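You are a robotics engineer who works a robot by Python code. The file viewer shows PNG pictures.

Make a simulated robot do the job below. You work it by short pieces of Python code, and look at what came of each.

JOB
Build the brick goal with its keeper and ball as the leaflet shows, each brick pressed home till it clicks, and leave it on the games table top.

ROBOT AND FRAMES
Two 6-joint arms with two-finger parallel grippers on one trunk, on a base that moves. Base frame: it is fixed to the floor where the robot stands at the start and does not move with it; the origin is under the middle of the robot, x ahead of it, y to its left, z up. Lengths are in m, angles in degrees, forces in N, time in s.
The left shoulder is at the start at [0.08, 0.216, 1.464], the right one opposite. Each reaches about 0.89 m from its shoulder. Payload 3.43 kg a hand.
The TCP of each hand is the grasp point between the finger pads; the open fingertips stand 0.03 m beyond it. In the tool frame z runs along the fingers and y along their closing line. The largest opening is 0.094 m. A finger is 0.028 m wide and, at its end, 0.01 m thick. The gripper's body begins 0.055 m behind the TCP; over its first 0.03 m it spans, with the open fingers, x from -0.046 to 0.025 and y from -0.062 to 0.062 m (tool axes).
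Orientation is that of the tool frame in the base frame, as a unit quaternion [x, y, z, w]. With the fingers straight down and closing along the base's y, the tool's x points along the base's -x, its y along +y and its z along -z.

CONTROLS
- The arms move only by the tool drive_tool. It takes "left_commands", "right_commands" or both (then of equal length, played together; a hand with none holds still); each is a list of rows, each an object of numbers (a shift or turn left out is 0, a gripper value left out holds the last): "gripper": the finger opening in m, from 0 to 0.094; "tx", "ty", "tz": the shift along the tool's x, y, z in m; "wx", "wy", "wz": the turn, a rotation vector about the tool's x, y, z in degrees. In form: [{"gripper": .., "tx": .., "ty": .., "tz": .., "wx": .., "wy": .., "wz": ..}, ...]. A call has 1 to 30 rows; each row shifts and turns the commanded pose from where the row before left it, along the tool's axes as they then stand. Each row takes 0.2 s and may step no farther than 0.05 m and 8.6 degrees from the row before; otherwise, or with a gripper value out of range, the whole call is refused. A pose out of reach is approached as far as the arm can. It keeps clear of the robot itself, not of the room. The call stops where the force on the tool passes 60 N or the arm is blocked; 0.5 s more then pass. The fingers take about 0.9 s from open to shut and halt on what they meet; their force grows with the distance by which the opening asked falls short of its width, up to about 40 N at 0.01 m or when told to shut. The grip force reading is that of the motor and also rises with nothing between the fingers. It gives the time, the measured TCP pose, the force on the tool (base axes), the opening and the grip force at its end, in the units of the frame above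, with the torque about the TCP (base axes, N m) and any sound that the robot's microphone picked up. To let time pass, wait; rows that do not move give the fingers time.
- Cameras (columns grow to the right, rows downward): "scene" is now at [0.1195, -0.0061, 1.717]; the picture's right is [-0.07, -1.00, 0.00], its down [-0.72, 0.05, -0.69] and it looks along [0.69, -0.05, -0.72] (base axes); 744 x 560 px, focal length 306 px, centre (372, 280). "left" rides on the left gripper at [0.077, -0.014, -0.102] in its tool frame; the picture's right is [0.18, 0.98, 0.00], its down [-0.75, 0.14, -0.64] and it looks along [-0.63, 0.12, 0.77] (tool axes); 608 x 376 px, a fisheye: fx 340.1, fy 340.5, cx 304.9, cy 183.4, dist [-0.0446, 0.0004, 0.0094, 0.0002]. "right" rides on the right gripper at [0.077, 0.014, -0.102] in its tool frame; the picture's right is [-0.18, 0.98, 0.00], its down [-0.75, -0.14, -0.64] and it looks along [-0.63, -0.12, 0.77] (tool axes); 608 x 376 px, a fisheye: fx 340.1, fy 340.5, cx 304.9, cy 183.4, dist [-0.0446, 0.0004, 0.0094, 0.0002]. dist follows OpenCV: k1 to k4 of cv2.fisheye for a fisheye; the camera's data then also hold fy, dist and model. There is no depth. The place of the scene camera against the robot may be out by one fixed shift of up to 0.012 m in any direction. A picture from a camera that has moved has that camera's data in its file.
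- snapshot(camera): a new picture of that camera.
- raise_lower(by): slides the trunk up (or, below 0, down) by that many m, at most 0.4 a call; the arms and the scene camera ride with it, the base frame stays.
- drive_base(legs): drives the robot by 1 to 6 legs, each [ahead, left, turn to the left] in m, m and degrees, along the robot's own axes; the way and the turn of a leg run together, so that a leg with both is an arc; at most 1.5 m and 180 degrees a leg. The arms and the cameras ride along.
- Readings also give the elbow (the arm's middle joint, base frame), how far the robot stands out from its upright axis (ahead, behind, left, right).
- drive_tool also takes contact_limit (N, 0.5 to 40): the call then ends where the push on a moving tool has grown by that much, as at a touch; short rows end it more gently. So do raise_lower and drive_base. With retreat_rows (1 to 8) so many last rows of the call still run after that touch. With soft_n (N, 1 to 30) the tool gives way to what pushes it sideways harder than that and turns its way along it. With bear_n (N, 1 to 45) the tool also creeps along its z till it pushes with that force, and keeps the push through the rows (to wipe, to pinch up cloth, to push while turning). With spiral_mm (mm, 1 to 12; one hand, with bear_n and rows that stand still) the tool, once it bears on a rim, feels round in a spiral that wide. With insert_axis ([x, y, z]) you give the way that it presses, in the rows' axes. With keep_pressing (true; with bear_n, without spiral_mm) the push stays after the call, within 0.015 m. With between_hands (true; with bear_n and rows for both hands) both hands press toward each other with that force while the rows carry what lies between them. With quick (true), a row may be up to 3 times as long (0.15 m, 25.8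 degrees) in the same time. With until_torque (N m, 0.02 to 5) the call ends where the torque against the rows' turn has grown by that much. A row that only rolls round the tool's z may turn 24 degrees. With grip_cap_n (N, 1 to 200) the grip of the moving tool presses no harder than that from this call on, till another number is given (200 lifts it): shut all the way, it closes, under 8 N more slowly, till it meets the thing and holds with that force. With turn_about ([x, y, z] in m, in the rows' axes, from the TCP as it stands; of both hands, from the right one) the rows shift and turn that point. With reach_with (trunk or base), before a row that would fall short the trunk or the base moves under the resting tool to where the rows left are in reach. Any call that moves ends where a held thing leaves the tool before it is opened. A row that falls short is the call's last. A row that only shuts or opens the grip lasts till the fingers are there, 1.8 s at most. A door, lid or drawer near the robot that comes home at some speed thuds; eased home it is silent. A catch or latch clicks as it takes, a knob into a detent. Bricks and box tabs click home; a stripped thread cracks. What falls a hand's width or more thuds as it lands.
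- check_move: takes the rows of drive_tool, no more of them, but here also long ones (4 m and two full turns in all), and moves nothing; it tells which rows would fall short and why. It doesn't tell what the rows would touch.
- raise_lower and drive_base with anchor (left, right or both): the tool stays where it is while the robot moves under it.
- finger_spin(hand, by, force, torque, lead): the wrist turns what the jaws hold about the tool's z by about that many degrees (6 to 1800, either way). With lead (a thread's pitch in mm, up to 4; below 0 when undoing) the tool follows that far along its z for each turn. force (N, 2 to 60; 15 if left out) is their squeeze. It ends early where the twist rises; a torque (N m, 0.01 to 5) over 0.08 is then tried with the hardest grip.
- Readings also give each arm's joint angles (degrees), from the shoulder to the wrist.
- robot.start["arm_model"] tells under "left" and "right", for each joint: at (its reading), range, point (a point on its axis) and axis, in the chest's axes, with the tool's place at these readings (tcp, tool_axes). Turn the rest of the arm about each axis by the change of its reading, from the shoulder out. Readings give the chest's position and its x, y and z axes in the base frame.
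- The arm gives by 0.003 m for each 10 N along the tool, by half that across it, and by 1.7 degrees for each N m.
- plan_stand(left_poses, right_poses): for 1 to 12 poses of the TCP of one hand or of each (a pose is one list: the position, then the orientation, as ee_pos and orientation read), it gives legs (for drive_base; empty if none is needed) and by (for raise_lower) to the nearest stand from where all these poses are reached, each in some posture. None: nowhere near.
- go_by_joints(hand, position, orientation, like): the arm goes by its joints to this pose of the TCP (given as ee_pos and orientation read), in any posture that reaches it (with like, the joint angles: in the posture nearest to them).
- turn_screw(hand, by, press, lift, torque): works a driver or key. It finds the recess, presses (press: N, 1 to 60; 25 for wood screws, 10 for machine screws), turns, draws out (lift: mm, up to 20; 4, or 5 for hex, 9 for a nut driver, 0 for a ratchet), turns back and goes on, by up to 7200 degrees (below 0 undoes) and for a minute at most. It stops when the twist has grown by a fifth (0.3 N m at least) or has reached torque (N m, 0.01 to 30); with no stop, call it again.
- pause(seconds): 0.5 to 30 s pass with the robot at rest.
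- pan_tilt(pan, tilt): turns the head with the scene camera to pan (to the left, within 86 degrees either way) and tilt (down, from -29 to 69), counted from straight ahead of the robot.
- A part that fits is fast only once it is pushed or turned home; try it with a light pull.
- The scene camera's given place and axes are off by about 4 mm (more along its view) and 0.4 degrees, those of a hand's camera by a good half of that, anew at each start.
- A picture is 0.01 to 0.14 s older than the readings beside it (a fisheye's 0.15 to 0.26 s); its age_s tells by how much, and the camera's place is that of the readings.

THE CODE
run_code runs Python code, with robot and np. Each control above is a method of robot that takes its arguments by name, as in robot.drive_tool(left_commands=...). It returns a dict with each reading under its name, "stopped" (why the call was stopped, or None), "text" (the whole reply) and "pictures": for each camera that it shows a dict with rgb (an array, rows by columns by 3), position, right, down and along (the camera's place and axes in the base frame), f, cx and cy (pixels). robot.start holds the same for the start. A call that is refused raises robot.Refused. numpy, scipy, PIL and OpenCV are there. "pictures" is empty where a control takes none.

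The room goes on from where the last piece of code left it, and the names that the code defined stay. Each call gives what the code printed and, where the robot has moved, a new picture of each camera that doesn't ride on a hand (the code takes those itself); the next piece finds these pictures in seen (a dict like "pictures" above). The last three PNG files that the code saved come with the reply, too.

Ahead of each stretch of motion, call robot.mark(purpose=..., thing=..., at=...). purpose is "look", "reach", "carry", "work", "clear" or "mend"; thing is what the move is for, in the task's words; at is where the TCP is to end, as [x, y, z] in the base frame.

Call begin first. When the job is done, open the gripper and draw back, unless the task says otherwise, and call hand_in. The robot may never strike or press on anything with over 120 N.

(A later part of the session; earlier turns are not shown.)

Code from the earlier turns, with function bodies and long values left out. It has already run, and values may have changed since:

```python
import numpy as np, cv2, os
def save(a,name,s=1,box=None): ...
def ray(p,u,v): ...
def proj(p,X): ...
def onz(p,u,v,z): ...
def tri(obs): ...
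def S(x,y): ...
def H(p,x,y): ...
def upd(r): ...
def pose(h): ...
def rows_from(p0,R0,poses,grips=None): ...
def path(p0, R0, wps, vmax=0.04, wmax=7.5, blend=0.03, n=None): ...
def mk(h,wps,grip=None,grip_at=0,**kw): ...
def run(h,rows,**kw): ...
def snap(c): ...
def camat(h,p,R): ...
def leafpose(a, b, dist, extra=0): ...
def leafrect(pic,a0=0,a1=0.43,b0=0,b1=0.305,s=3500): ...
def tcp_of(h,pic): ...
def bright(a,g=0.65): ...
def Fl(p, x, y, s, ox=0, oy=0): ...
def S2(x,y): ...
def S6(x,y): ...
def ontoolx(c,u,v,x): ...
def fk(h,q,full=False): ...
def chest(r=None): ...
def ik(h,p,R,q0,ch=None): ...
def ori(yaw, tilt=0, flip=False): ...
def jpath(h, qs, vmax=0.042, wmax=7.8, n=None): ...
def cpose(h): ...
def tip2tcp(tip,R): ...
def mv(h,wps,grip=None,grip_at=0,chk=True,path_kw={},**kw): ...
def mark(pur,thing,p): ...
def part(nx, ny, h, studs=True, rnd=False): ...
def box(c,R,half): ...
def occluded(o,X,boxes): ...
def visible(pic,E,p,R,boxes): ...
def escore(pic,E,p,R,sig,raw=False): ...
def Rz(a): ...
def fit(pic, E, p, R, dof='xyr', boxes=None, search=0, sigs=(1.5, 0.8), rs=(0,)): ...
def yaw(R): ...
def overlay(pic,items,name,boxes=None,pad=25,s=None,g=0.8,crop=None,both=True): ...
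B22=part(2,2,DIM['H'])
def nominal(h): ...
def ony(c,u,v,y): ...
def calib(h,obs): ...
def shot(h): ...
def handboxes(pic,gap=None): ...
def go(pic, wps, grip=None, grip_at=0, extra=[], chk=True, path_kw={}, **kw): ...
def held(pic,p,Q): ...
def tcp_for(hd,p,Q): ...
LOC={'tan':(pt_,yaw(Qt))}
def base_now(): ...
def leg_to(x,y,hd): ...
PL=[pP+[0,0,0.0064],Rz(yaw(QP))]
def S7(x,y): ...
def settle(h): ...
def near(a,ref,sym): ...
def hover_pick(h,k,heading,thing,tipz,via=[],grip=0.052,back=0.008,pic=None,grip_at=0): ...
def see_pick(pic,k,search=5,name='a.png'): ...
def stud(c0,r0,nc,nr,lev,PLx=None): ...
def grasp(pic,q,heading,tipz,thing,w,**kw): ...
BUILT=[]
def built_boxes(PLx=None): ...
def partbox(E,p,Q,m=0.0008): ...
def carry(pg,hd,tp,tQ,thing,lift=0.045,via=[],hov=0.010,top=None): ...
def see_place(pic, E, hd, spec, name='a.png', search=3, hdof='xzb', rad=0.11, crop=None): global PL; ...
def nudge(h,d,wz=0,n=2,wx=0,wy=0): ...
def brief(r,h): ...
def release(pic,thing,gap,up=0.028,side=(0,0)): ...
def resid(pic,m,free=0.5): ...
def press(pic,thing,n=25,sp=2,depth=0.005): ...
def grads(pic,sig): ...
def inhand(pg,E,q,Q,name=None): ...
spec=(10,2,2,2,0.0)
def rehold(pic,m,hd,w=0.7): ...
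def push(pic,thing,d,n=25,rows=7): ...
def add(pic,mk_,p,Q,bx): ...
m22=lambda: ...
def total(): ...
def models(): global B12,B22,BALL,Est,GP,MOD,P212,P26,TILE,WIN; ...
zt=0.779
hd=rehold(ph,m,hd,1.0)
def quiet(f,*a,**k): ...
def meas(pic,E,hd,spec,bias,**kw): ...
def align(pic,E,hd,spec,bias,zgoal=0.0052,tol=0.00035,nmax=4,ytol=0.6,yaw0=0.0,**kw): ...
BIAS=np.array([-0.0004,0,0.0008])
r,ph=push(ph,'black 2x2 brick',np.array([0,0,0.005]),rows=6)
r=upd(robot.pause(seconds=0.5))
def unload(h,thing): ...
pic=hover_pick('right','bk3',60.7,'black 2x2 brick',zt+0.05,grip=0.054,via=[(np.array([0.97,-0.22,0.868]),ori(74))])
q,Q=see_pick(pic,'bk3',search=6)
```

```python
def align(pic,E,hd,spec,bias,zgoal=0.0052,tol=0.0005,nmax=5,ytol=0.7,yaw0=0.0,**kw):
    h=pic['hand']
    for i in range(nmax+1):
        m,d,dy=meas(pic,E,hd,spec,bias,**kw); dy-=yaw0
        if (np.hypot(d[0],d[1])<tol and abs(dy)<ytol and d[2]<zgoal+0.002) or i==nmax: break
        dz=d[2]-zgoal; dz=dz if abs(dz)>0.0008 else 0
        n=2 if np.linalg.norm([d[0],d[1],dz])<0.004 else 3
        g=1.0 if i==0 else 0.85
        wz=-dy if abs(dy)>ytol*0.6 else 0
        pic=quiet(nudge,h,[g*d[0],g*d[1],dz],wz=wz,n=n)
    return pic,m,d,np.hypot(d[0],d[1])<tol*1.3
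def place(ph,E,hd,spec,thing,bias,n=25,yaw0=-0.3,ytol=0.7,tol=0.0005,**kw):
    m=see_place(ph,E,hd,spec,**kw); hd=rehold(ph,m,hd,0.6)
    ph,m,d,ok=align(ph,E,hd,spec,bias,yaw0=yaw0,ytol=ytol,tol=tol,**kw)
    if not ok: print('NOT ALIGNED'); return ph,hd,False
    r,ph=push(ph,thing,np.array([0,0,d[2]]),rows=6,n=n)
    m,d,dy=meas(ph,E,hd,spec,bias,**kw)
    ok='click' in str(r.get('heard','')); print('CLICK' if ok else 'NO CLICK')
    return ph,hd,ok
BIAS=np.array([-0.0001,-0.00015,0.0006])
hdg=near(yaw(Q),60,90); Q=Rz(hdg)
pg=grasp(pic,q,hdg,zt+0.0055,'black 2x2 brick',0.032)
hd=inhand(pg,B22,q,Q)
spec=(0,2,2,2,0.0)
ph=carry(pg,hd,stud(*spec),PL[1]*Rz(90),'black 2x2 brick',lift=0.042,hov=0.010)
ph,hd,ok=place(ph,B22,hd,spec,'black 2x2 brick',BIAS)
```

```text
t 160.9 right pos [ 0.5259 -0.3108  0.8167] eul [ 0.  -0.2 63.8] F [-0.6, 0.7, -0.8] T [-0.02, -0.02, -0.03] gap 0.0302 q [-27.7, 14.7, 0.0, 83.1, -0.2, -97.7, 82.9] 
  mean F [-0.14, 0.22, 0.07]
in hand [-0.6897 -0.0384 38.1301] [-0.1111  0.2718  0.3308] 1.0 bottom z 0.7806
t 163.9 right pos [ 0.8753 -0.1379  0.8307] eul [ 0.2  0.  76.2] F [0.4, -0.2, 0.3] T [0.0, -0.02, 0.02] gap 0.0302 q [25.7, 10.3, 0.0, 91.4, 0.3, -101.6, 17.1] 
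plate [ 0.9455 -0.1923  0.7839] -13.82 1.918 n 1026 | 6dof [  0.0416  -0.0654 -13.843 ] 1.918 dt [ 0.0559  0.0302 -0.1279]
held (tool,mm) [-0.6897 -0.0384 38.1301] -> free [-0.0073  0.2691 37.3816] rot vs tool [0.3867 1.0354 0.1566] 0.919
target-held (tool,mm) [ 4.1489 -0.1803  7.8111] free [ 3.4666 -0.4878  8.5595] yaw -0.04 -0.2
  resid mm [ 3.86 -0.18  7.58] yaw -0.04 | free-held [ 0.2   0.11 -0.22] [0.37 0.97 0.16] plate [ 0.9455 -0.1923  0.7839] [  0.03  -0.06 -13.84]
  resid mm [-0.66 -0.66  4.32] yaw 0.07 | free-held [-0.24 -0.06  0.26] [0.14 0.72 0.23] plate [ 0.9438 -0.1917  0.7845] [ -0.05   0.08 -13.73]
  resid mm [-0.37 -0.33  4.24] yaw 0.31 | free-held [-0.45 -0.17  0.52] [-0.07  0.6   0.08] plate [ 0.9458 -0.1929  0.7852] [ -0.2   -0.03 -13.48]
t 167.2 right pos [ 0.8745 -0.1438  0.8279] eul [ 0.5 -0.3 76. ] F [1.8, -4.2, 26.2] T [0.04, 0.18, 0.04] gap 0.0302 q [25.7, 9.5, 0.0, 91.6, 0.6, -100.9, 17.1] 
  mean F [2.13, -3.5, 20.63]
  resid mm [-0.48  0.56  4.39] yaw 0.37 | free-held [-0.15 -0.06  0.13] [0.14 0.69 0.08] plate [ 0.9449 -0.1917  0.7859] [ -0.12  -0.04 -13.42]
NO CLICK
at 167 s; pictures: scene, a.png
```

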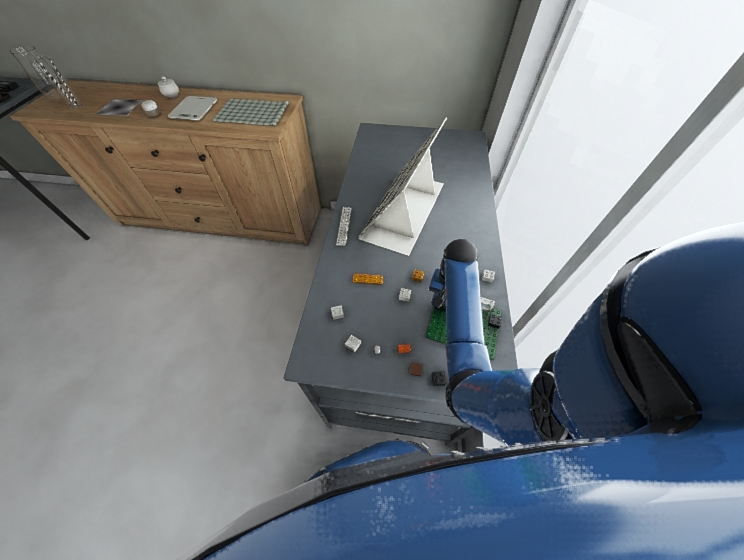

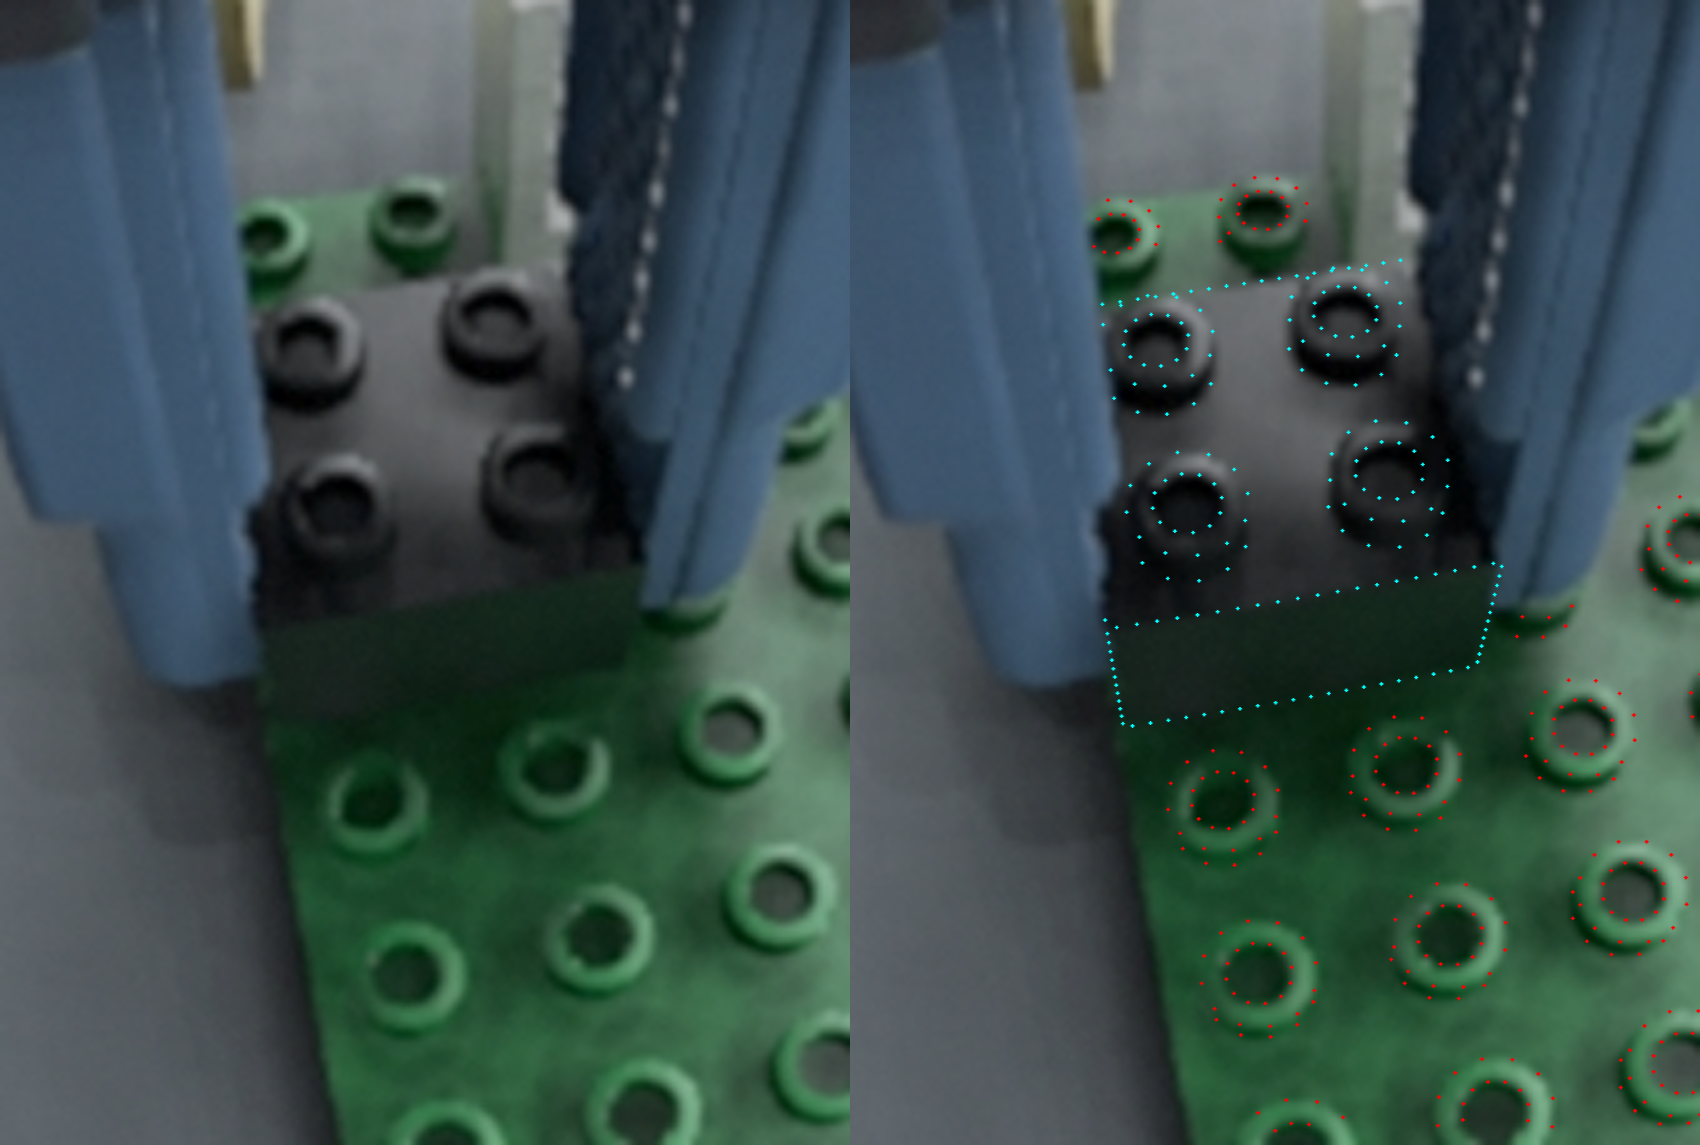

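```python
mark('mend','black 2x2 brick',ph['tcp']-[0,0,0.004])
run('right',[{}]*3,bear_n=2); ph=settle('right'); m,d,dy=meas(ph,B22,hd,spec,BIAS)
dd=d[:2]+np.array([0.48,0.0])*(d[2]-0.00405); print(dd)
run('right',[dict(tx=float(dd[0]*0.4),ty=float(dd[1]*0.4))]*3+[{}],bear_n=2); ph=settle('right'); m,d,dy=meas(ph,B22,hd,spec,BIAS)
```

```text
t 168.0 right pos [ 0.8743 -0.1434  0.8281] eul [ 0.4  0.1 76.1] F [1.4, -0.3, 2.3] T [0.03, 0.0, 0.0] gap 0.0302 q [25.6, 9.5, 0.0, 92.1, 0.3, -101.7, 17.2] 
  mean F [0.91, -1.53, 9.9]
  resid mm [-0.46  0.62  4.48] yaw 0.41 | free-held [-0.16 -0.07  0.2 ] [0.07 0.8  0.02] plate [ 0.9436 -0.1918  0.7853] [ -0.25  -0.08 -13.43]
[-0.0003  0.0006]
t 169.1 right pos [ 0.8732 -0.1442  0.8272] eul [ 0.1  0.3 76.2] F [0.1, -0.3, 0.9] T [0.04, -0.02, 0.04] gap 0.0302 q [25.4, 9.5, 0.0, 91.9, 0.2, -101.7, 17.3] 
  resid mm [-0.36 -0.24  3.97] yaw 0.41 | free-held [-0.31 -0.03  0.35] [0.22 0.68 0.12] plate [ 0.9455 -0.1925  0.7854] [ -0.12  -0.06 -13.32]
at 169 s; pictures: scene, a.png
```

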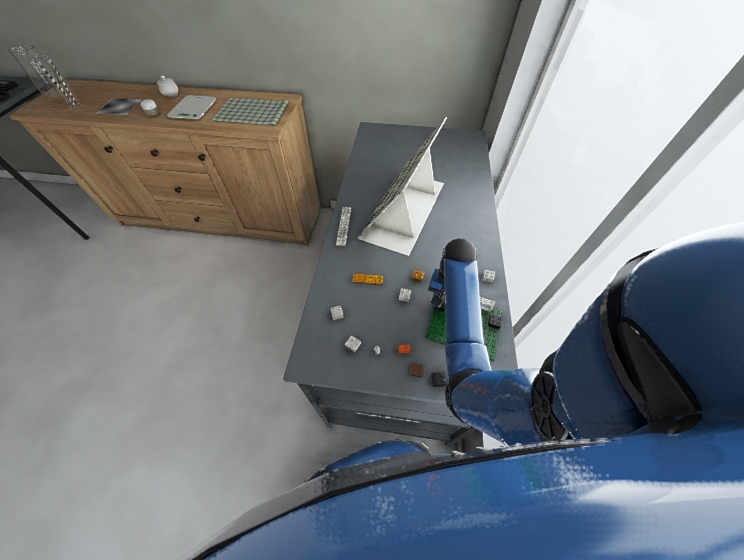

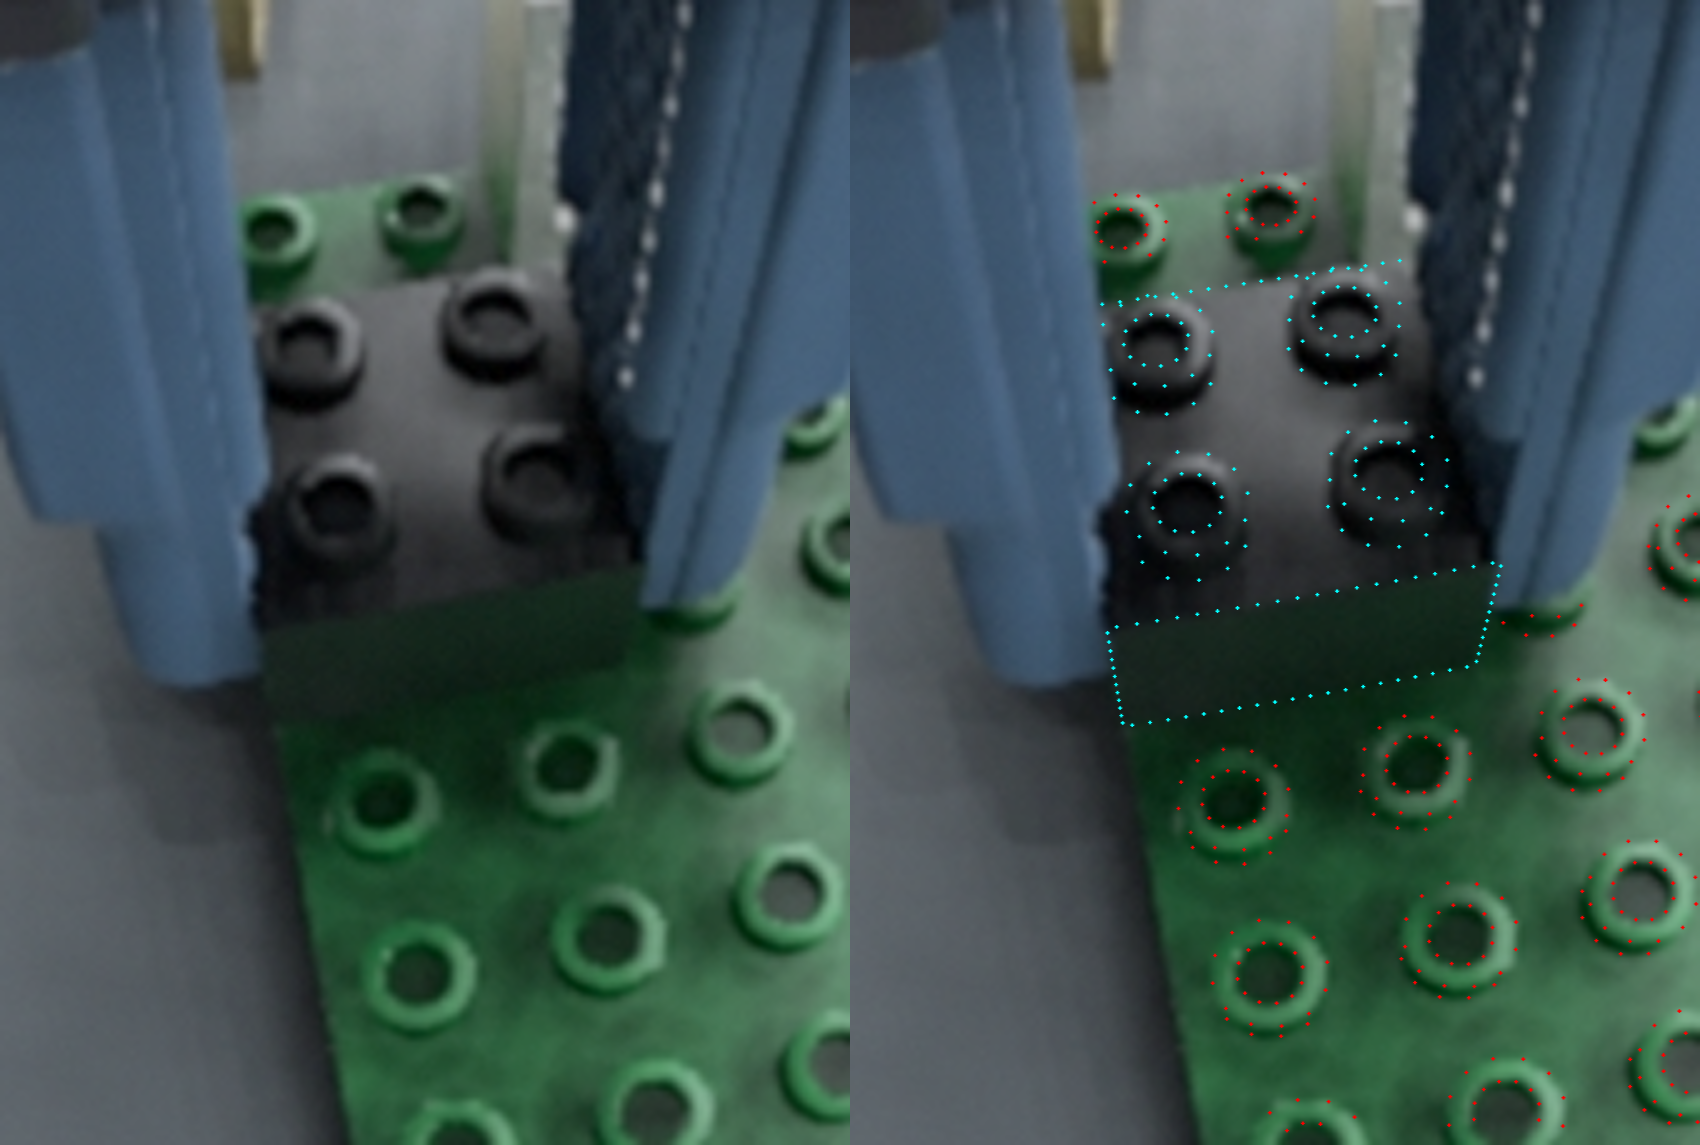

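```python
run('right',[dict(tx=-0.0002,ty=-0.00008)]*2+[{}],bear_n=2.5); ph=settle('right'); m,d,dy=meas(ph,B22,hd,spec,BIAS)
r,ph=push(ph,'black 2x2 brick',np.array([0,0,d[2]]),rows=6)
m,d,dy=meas(ph,B22,hd,spec,BIAS)
```

```text
t 170.0 right pos [ 0.8741 -0.1432  0.8263] eul [ 0.3  0.4 76.2] F [0.3, -0.7, 2.3] T [-0.03, 0.04, 0.0] gap 0.0302 q [25.5, 9.7, 0.0, 91.6, 0.4, -101.6, 17.2] 
  resid mm [-0.37 -0.29  3.9 ] yaw 0.2 | free-held [-0.31 -0.08  0.31] [0.06 0.61 0.12] plate [ 0.944  -0.1916  0.7849] [ -0.15   0.15 -13.53]
t 171.5 right pos [ 0.8733 -0.1424  0.8232] eul [ 0.2 -0.3 76.2] F [1.2, -4.2, 23.3] T [0.06, -0.11, 0.04] gap 0.0302 q [25.4, 9.7, 0.0, 90.7, 0.1, -100.3, 17.4] 
  + heard click
  mean F [0.72, -3.03, 19.04]
  resid mm [-0.32 -0.24  0.28] yaw 0.19 | free-held [-0.31  0.01  0.12] [ 0.32  0.33 -0.14] plate [ 0.9446 -0.1917  0.7855] [ -0.16  -0.01 -13.68]
at 172 s; pictures: scene, a.png
```

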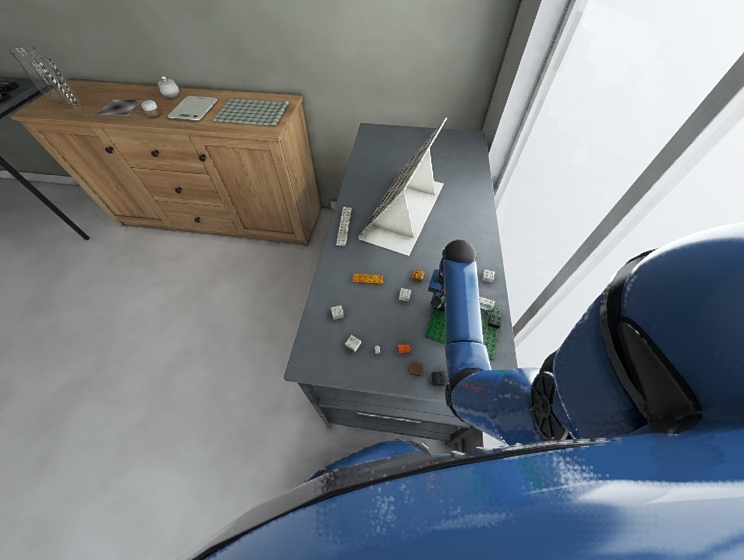

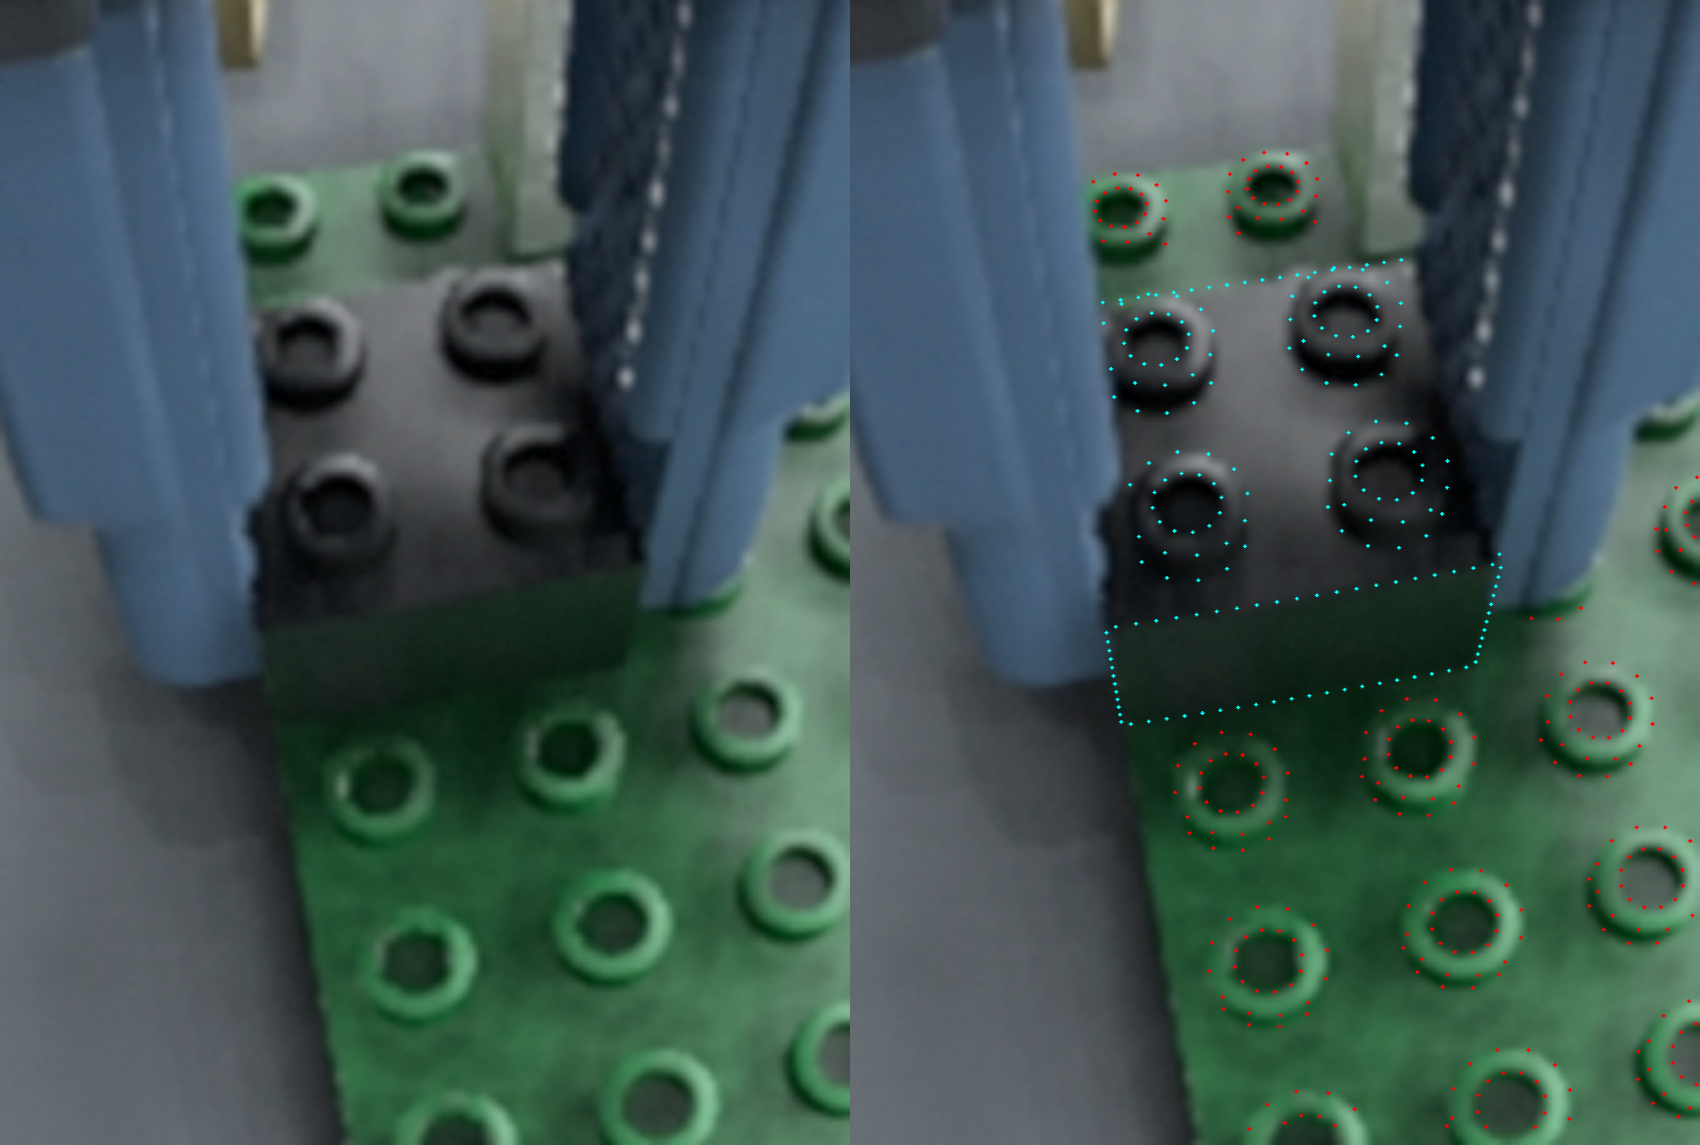

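```python
BUILT.append((0,2,2,2,0.0,0.0192))
unload('right','black 2x2 brick')
release(ph,'black 2x2 brick',0.05,up=0.034)
for k in ('w3','w4','w2','ball','or2','p6'): LOC[k]=(LOC[k][0]+[0.005,0.003,0],LOC[k][1])
print(ik('right',[0.95,0.032,zt+0.037],ori(78),[40,40,0,40,0,-80,0]))
print(robot.check_move(right_commands=mk('right',[([0.95,0.032,zt+0.08],ori(78)),([0.95,0.032,zt+0.036],ori(78))]))['text'])
pic=hover_pick('right','w3',61.5,'white 2x2 brick',zt+0.05,grip=0.054)
q,Q=see_pick(pic,'w3',search=6)
```

```text
t 172.3 right pos [ 0.8734 -0.142   0.8233] eul [ 0.   0.  76.2] F [0.8, -0.6, 1.0] T [0.2, -0.03, 0.0] gap 0.0302 q [25.4, 9.5, 0.0, 91.3, 0.2, -100.8, 17.4] 
  mean F [0.18, -2.26, 9.2]
t 174.0 right pos [ 0.8735 -0.1432  0.8544] eul [ 0.2  0.  76.2] F [0.2, -0.7, 0.0] T [-0.01, 0.0, 0.04] gap 0.0503 q [25.4, 10.1, 0.0, 96.2, 0.2, -106.2, 17.4] 
(array([ 33.7413,  49.4701,   0.    ,  23.369 ,   0.0083, -72.8458,   7.1218]), np.float64(1.041496773092935e-12), array([ 0.9252, -0.2595,  1.1501]))
every row is in reach
t 176.3 right pos [ 0.63   -0.3016  0.8596] eul [-0.2  0.4 61.6] F [-0.2, 0.0, -0.1] T [-0.01, 0.03, -0.03] gap 0.0544 q [-17.4, 3.5, 0.0, 105.4, 0.2, -109.1, 74.7] 
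w3 at [ 0.6319 -0.2967  0.779 ] -25.55 2.15 | free z [ 0.6315 -0.2972  0.7803] 2.16
at 176 s; pictures: scene, a.png
```

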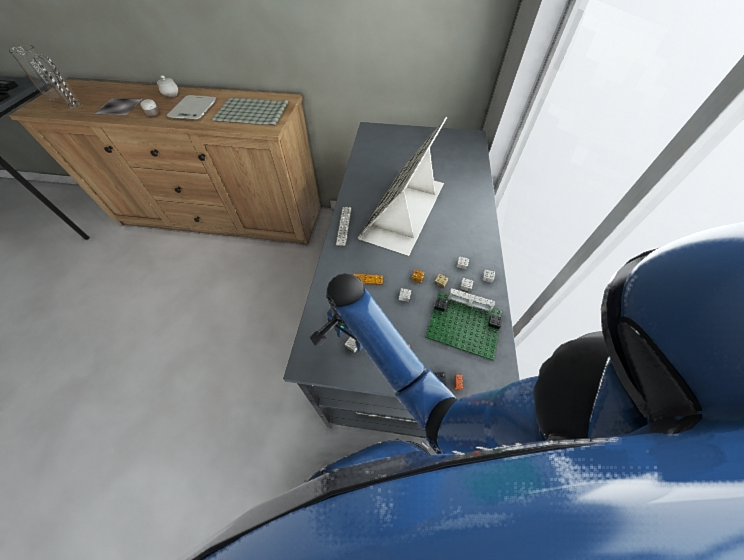

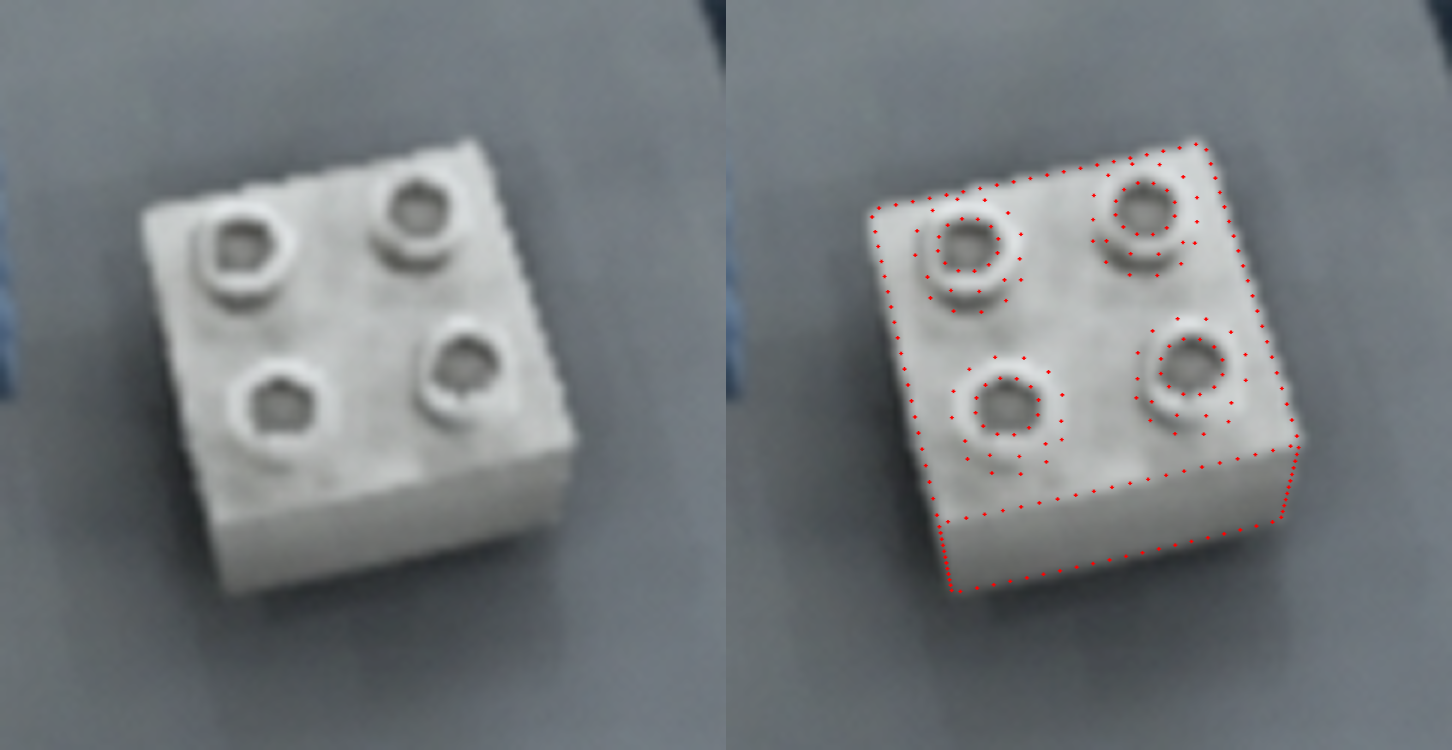

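```python
YH={'right':-0.00015,'left':None}
def seat(ph,E,hd,spec,thing,bias,n=25,yaw0=0.0,ytol=0.6,tol=0.00045,light=2.2,dopush=True,**kw):
    h=ph['hand']
    m,d,dy=meas(ph,E,hd,spec,bias,**kw); dy-=yaw0
    for i in range(3):
        if np.hypot(d[0],d[1])<0.0016 and d[2]<0.0075 and abs(dy)<ytol: break
        ph=quiet(nudge,h,[d[0],d[1],d[2]-0.0058],wz=-dy if abs(dy)>ytol*0.5 else 0,n=3 if i==0 else 2)
        m,d,dy=meas(ph,E,hd,spec,bias,**kw); dy-=yaw0
    mark('work',thing,ph['tcp']+ph['R'].apply(d))
    ok=False
    for i in range(4):
        if i: d[0]+=0.48*np.clip(d[2]-0.0039,-0.001,0.001)
        L=np.hypot(d[0],d[1])
        if i and L<tol and d[2]<0.0052: ok=True; break
        v=d[:2]*(1+(0.0002/max(L,1e-6) if i else 0))
        quiet(run,h,[dict(tx=float(v[0]/2),ty=float(v[1]/2))]*2+[{}],bear_n=light); ph=settle(h)
        z0=d; m,d,dy=meas(ph,E,hd,spec,bias,**kw)
    else:
        d[0]+=0.48*np.clip(d[2]-0.0039,-0.001,0.001); ok=np.hypot(d[0],d[1])<tol*1.5 and d[2]<0.0052
    if not ok or not dopush: print('not pushed; seated:',ok); return ph,False
    r=run(h,[{}]*6,bear_n=n); ph=settle(h)
    m,d,dy=meas(ph,E,hd,spec,bias,**kw)
    ok='click' in str(r.get('heard','')); print('CLICK' if ok else 'NO CLICK')
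    return ph,ok
def fixhold(ph,E,hd,spec,w=0.6,**kw):
    m=see_place(ph,E,hd,spec,**kw); hd=rehold(ph,m,hd,w)
    if YH[ph['hand']] is not None: hd[0][1]=YH[ph['hand']]
    return hd
BIAS=np.array([-0.0002,0,0.0005])
def do22(pic,q,Q,ref,spec,thing,lift=0.045,via=[],top=None,tip=0.006):
    hdg=near(yaw(Q),ref,90); Q=Rz(hdg)
    pg=grasp(pic,q,hdg,zt+tip,thing,0.032); hd=inhand(pg,B22,q,Q)
    ph=carry(pg,hd,stud(*spec),PL[1]*Rz(90),thing,lift=lift,hov=0.010,via=via,top=top)
    hd=fixhold(ph,B22,hd,spec)
    ph,ok=seat(ph,B22,hd,spec,thing,BIAS)
    return ph,hd,ok
spec=(10,2,2,2,0.0192)
ph,hd,ok=do22(pic,q,Q,62,spec,'white 2x2 brick')
```

```text
t 178.4 right pos [ 0.6315 -0.2982  0.8146] eul [ 0.   0.  64.4] F [0.6, 0.1, 0.5] T [0.06, 0.01, 0.03] gap 0.0307 q [-17.2, 2.7, 0.0, 98.2, 0.0, -100.9, 71.6] 
  mean F [0.04, 0.09, 0.05]
in hand [-2.9407 -0.0254 35.7944] [ 0.0448  0.0566 -0.0949] 1.93 bottom z 0.7799
t 181.5 right pos [ 1.0275 -0.1837  0.8476] eul [-0.   0.2 76.2] F [0.7, -0.5, 0.5] T [0.01, -0.01, -0.01] gap 0.0307 q [47.7, 7.0, 0.0, 98.9, 0.0, -106.1, -4.9] 
plate [ 0.9439 -0.191   0.7848] -13.89 1.452 n 890 | 6dof [ -0.4186   0.0878 -13.8579] 1.454 dt [ 0.0569  0.1062 -0.1285]
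held (tool,mm) [-2.9407 -0.0254 35.7944] -> free [-2.6047  0.2043 35.3763] rot vs tool [ 0.2454  0.4757 -0.0154] 2.149
target-held (tool,mm) [-0.1632 -1.3162  8.0256] free [-0.4992 -1.5459  8.4436] yaw 0.08 0.1
  resid mm [-0.11 -1.18  7.72] yaw 0.08 | free-held [ 0.12  0.32 -0.14] [ 0.17  0.47 -0.05] plate [ 0.9439 -0.191   0.7851] [ -0.41   0.09 -13.86]
  resid mm [-1.63 -0.12  6.08] yaw 0.14 | free-held [ 0.07  0.35 -0.1 ] [ 0.17  0.4  -0.09] plate [ 0.9442 -0.1913  0.7855] [ -0.54   0.32 -13.8 ]
  resid mm [-0.08  0.48  6.51] yaw 0.11 | free-held [ 0.1   0.43 -0.14] [0.61 0.46 0.22] plate [ 0.9444 -0.1921  0.7857] [ -0.51   0.14 -13.78]
  resid mm [0.45 0.08 4.49] yaw 0.09 | free-held [ 0.14  0.54 -0.23] [0.9  0.37 0.47] plate [ 0.945  -0.1926  0.7853] [ -0.42   0.23 -13.7 ]
  resid mm [-0.11 -0.04  3.81] yaw -0.02 | free-held [ 0.11  0.32 -0.11] [ 0.11  0.57 -0.03] plate [ 0.9455 -0.1926  0.7838] [ -0.54   0.2  -13.85]
t 186.7 right pos [ 1.0281 -0.184   0.8397] eul [-0.1 -0.1 76.2] F [-0.6, -1.8, 24.3] T [-0.12, 0.03, 0.03] gap 0.0307 q [48.0, 6.9, 0.0, 97.2, 0.0, -104.3, -5.2] 
  + heard click
  mean F [0.38, -1.06, 17.57]
  resid mm [-0.09 -0.05  0.55] yaw -0.07 | free-held [ 0.12  0.52 -0.18] [0.89 0.37 0.5 ] plate [ 0.9448 -0.1921  0.786 ] [ -0.57   0.2  -13.88]
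CLICK
at 187 s; pictures: scene, a.png
```

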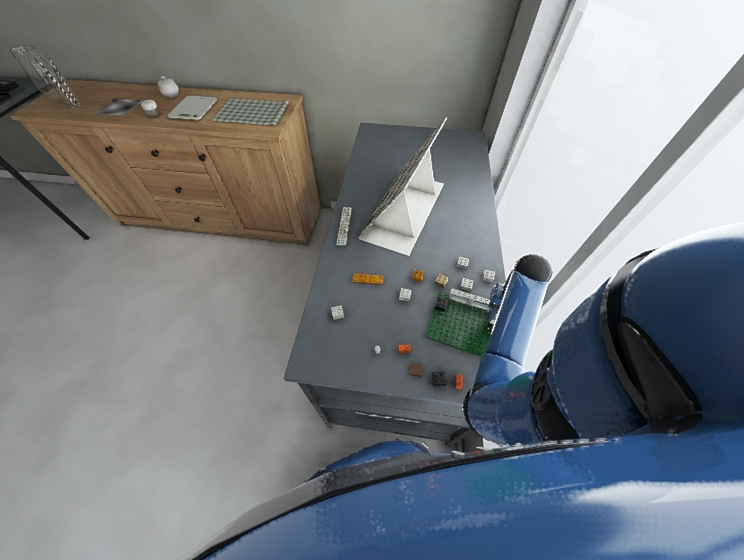

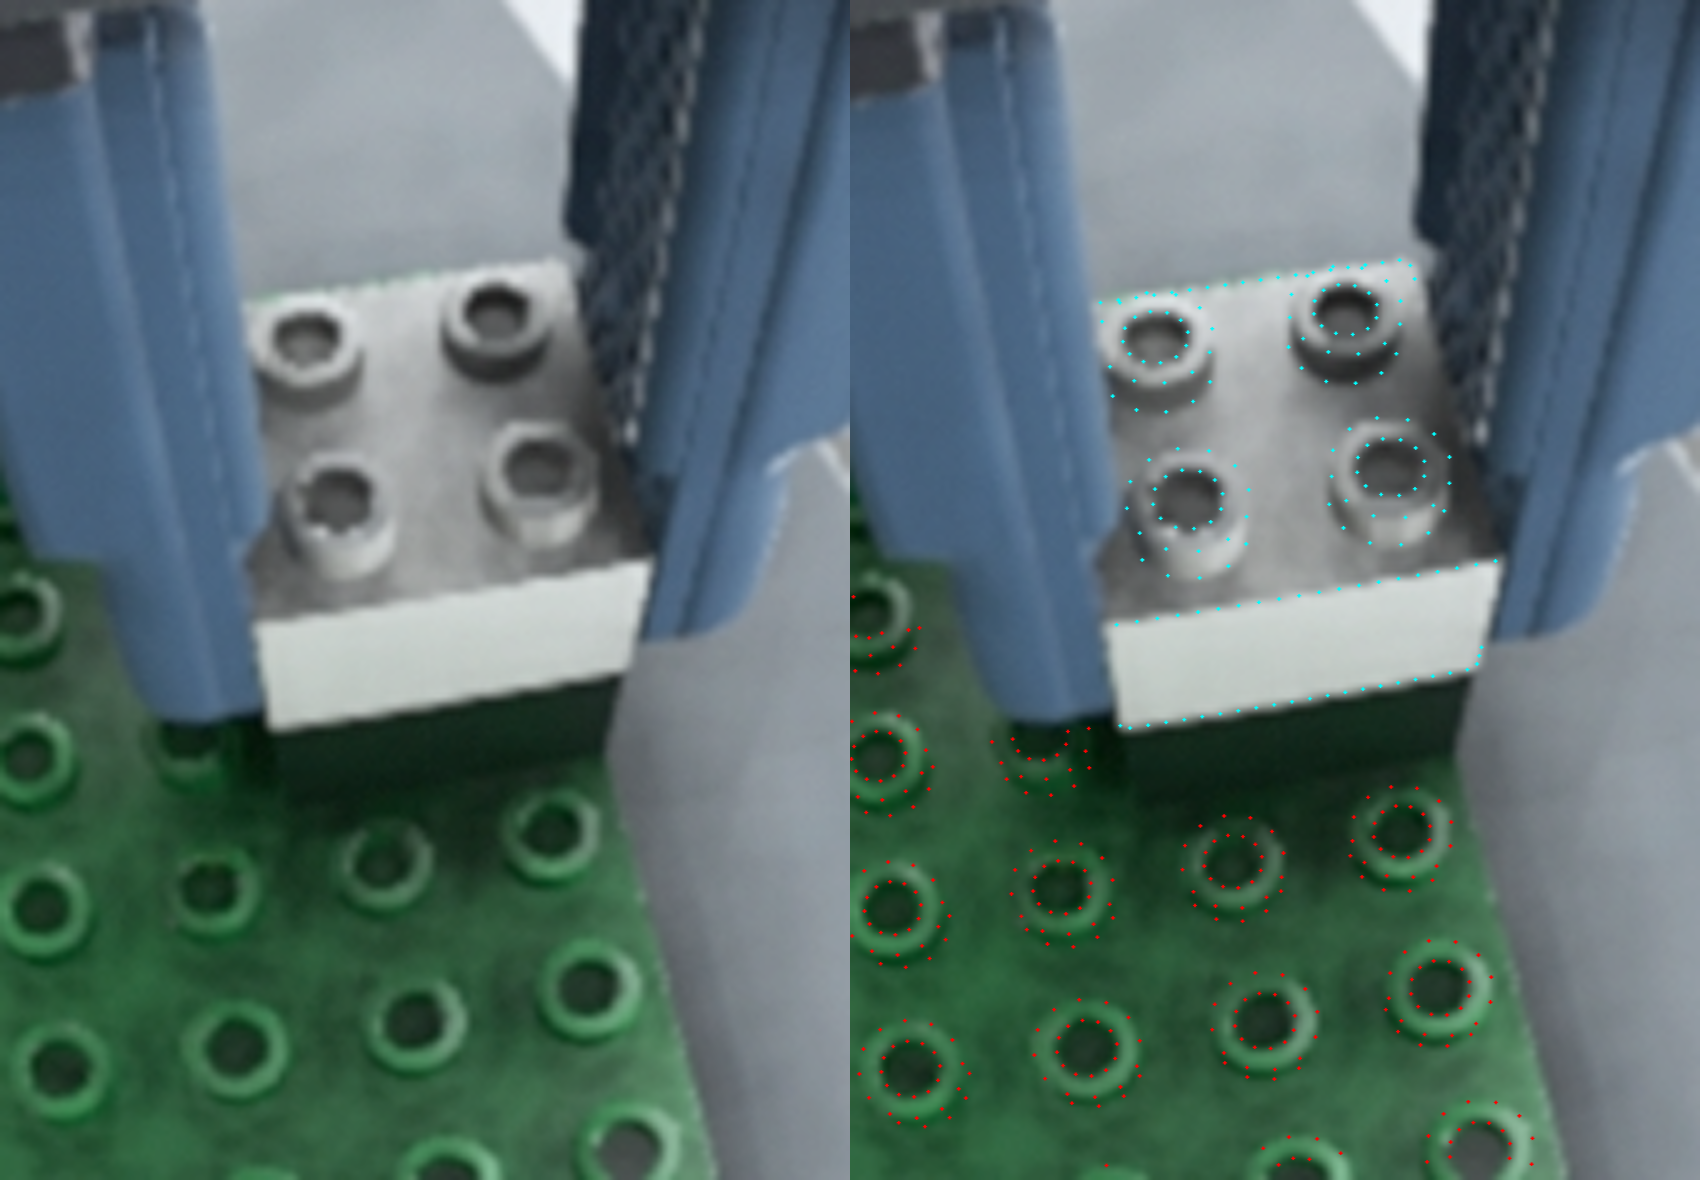

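```python
def seat(ph,E,hd,spec,thing,bias,n=25,yaw0=0.0,ytol=0.6,tol=0.00045,light=2.2,dopush=True,far=0.0025,**kw):
    h=ph['hand']
    m,d,dy=meas(ph,E,hd,spec,bias,**kw); dy-=yaw0
    for i in range(3):
        if np.hypot(d[0],d[1])<far and d[2]<0.0085 and abs(dy)<ytol: break
        ph=quiet(nudge,h,[d[0],d[1],d[2]-0.006],wz=-dy if abs(dy)>ytol*0.5 else 0,n=3 if i==0 else 2)
        m,d,dy=meas(ph,E,hd,spec,bias,**kw); dy-=yaw0
    mark('work',thing,ph['tcp']+ph['R'].apply(d))
    ok=False
    for i in range(5):
        if i: d[0]+=0.48*np.clip(d[2]-0.0042,-0.0007,0.0007)
        L=np.hypot(d[0],d[1])
        if i and L<tol and d[2]<0.0052: ok=True; break
        if i==4: break
        v=d[:2]*(1+(0.0002/max(L,1e-6) if i else 0))
        quiet(run,h,[dict(tx=float(v[0]/2),ty=float(v[1]/2))]*2+[{}],bear_n=light); ph=settle(h)
        m,d,dy=meas(ph,E,hd,spec,bias,**kw)
    if not ok or not dopush: print('not pushed; seated:',ok); return ph,False
    r=run(h,[{}]*6,bear_n=n); ph=settle(h)
    m,d,dy=meas(ph,E,hd,spec,bias,**kw)
    ok='click' in str(r.get('heard','')); print('CLICK' if ok else 'NO CLICK')
    return ph,ok
def finish(ph,spec,hh,thing,gap=0.05,up=0.034):
    BUILT.append(tuple(spec)+(hh,)); quiet(unload,ph['hand'],thing); release(ph,thing,gap,up=up)
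assert ok
finish(ph,spec,0.0192,'white 2x2 brick')
pic=hover_pick('right','w1',78,'white 2x2 brick',zt+0.05,grip=0.054,via=[(np.array([0.995,-0.09,0.876]),ori(77))])
q,Q=see_pick(pic,'w1',search=6,name='b.png')
spec=(0,2,2,2,0.0192)
ph,hd,ok=do22(pic,q,Q,78,spec,'white 2x2 brick',lift=0.058,via=[(np.array([0.89,-0.09,0.88]),ori(77))])
```

```text
t 189.0 right pos [ 1.0279 -0.182   0.8746] eul [-0.2 -0.  76.2] F [0.0, 0.2, -0.3] T [0.02, 0.02, -0.01] gap 0.0497 q [47.8, 7.7, 0.0, 102.9, -0.1, -110.5, -5.1] 
t 191.0 right pos [0.9452 0.0231 0.8596] eul [ 0.4  0.3 78.2] F [-0.5, 0.1, 0.2] T [-0.02, 0.03, 0.0] gap 0.0539 q [33.5, 41.2, 0.0, 47.5, 0.3, -88.9, 7.2] 
w1 at [0.948  0.0294 0.779 ] -12.53 2.32 | free z [0.948  0.0292 0.7795] 2.32
t 193.3 right pos [0.9472 0.029  0.813 ] eul [-0.3 -0.  77.3] F [0.3, -0.4, 0.1] T [0.0, 0.03, 0.0] gap 0.0313 q [33.5, 47.9, 0.0, 26.0, -0.2, -73.9, 8.1] 
  mean F [-0.21, 0.16, 0.02]
in hand [-0.3722  0.027  33.7686] [ 0.1365  0.0787 -0.0477] 1.98 bottom z 0.7798
t 195.4 right pos [ 0.8747 -0.1402  0.8497] eul [-0.1 -0.1 75.9] F [-0.3, 0.2, -0.4] T [-0.03, -0.01, 0.04] gap 0.0313 q [25.4, 10.2, 0.0, 95.1, -0.1, -105.2, 17.4] 
plate [ 0.9439 -0.1909  0.7832] -13.99 1.888 n 974 | 6dof [ -0.2893   0.0558 -13.9984] 1.887 dt [-0.0714  0.0607  0.1516]
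held (tool,mm) [-0.3722  0.027  33.7686] -> free [ 0.0699  0.2879 33.2432] rot vs tool [0.614  0.5326 0.3534] 2.12
target-held (tool,mm) [ 2.2088  0.77   13.0111] free [ 1.7667  0.5091 13.5366] yaw 0.06 -0.29
  resid mm [ 2.16  0.91 12.92] yaw 0.06 | free-held [ 0.19  0.36 -0.21] [0.4  0.56 0.19] plate [ 0.9438 -0.1909  0.7834] [ -0.29   0.04 -14.  ]
  resid mm [-1.21  0.34  4.71] yaw 0.02 | free-held [ 0.21  0.18 -0.26] [-0.1   0.53 -0.09] plate [ 0.9439 -0.1915  0.7844] [ -0.01   0.07 -13.93]
  resid mm [-1.62 -0.4   4.27] yaw 0.03 | free-held [ 0.15  0.31 -0.21] [0.25 0.48 0.13] plate [ 0.9427 -0.192   0.7855] [ -0.33  -0.08 -13.91]
  resid mm [ 0.06 -0.14  3.66] yaw 0.03 | free-held [ 0.24  0.28 -0.36] [0.17 0.52 0.1 ] plate [ 0.9456 -0.1908  0.7852] [ -0.32  -0.05 -13.95]
t 199.2 right pos [ 0.8742 -0.1416  0.8375] eul [-0.1 -0.2 75.9] F [1.6, -3.0, 25.7] T [-0.24, -0.01, 0.0] gap 0.0313 q [25.3, 10.2, 0.0, 92.7, -0.2, -102.8, 17.5] 
  + heard click
  mean F [0.62, -1.61, 17.09]
  resid mm [ 0.06 -0.15  0.32] yaw 0.02 | free-held [ 0.15  0.38 -0.17] [0.46 0.48 0.29] plate [ 0.9447 -0.191   0.785 ] [ -0.23  -0.03 -13.95]
CLICK
at 199 s; pictures: scene, b.png, a.png
```

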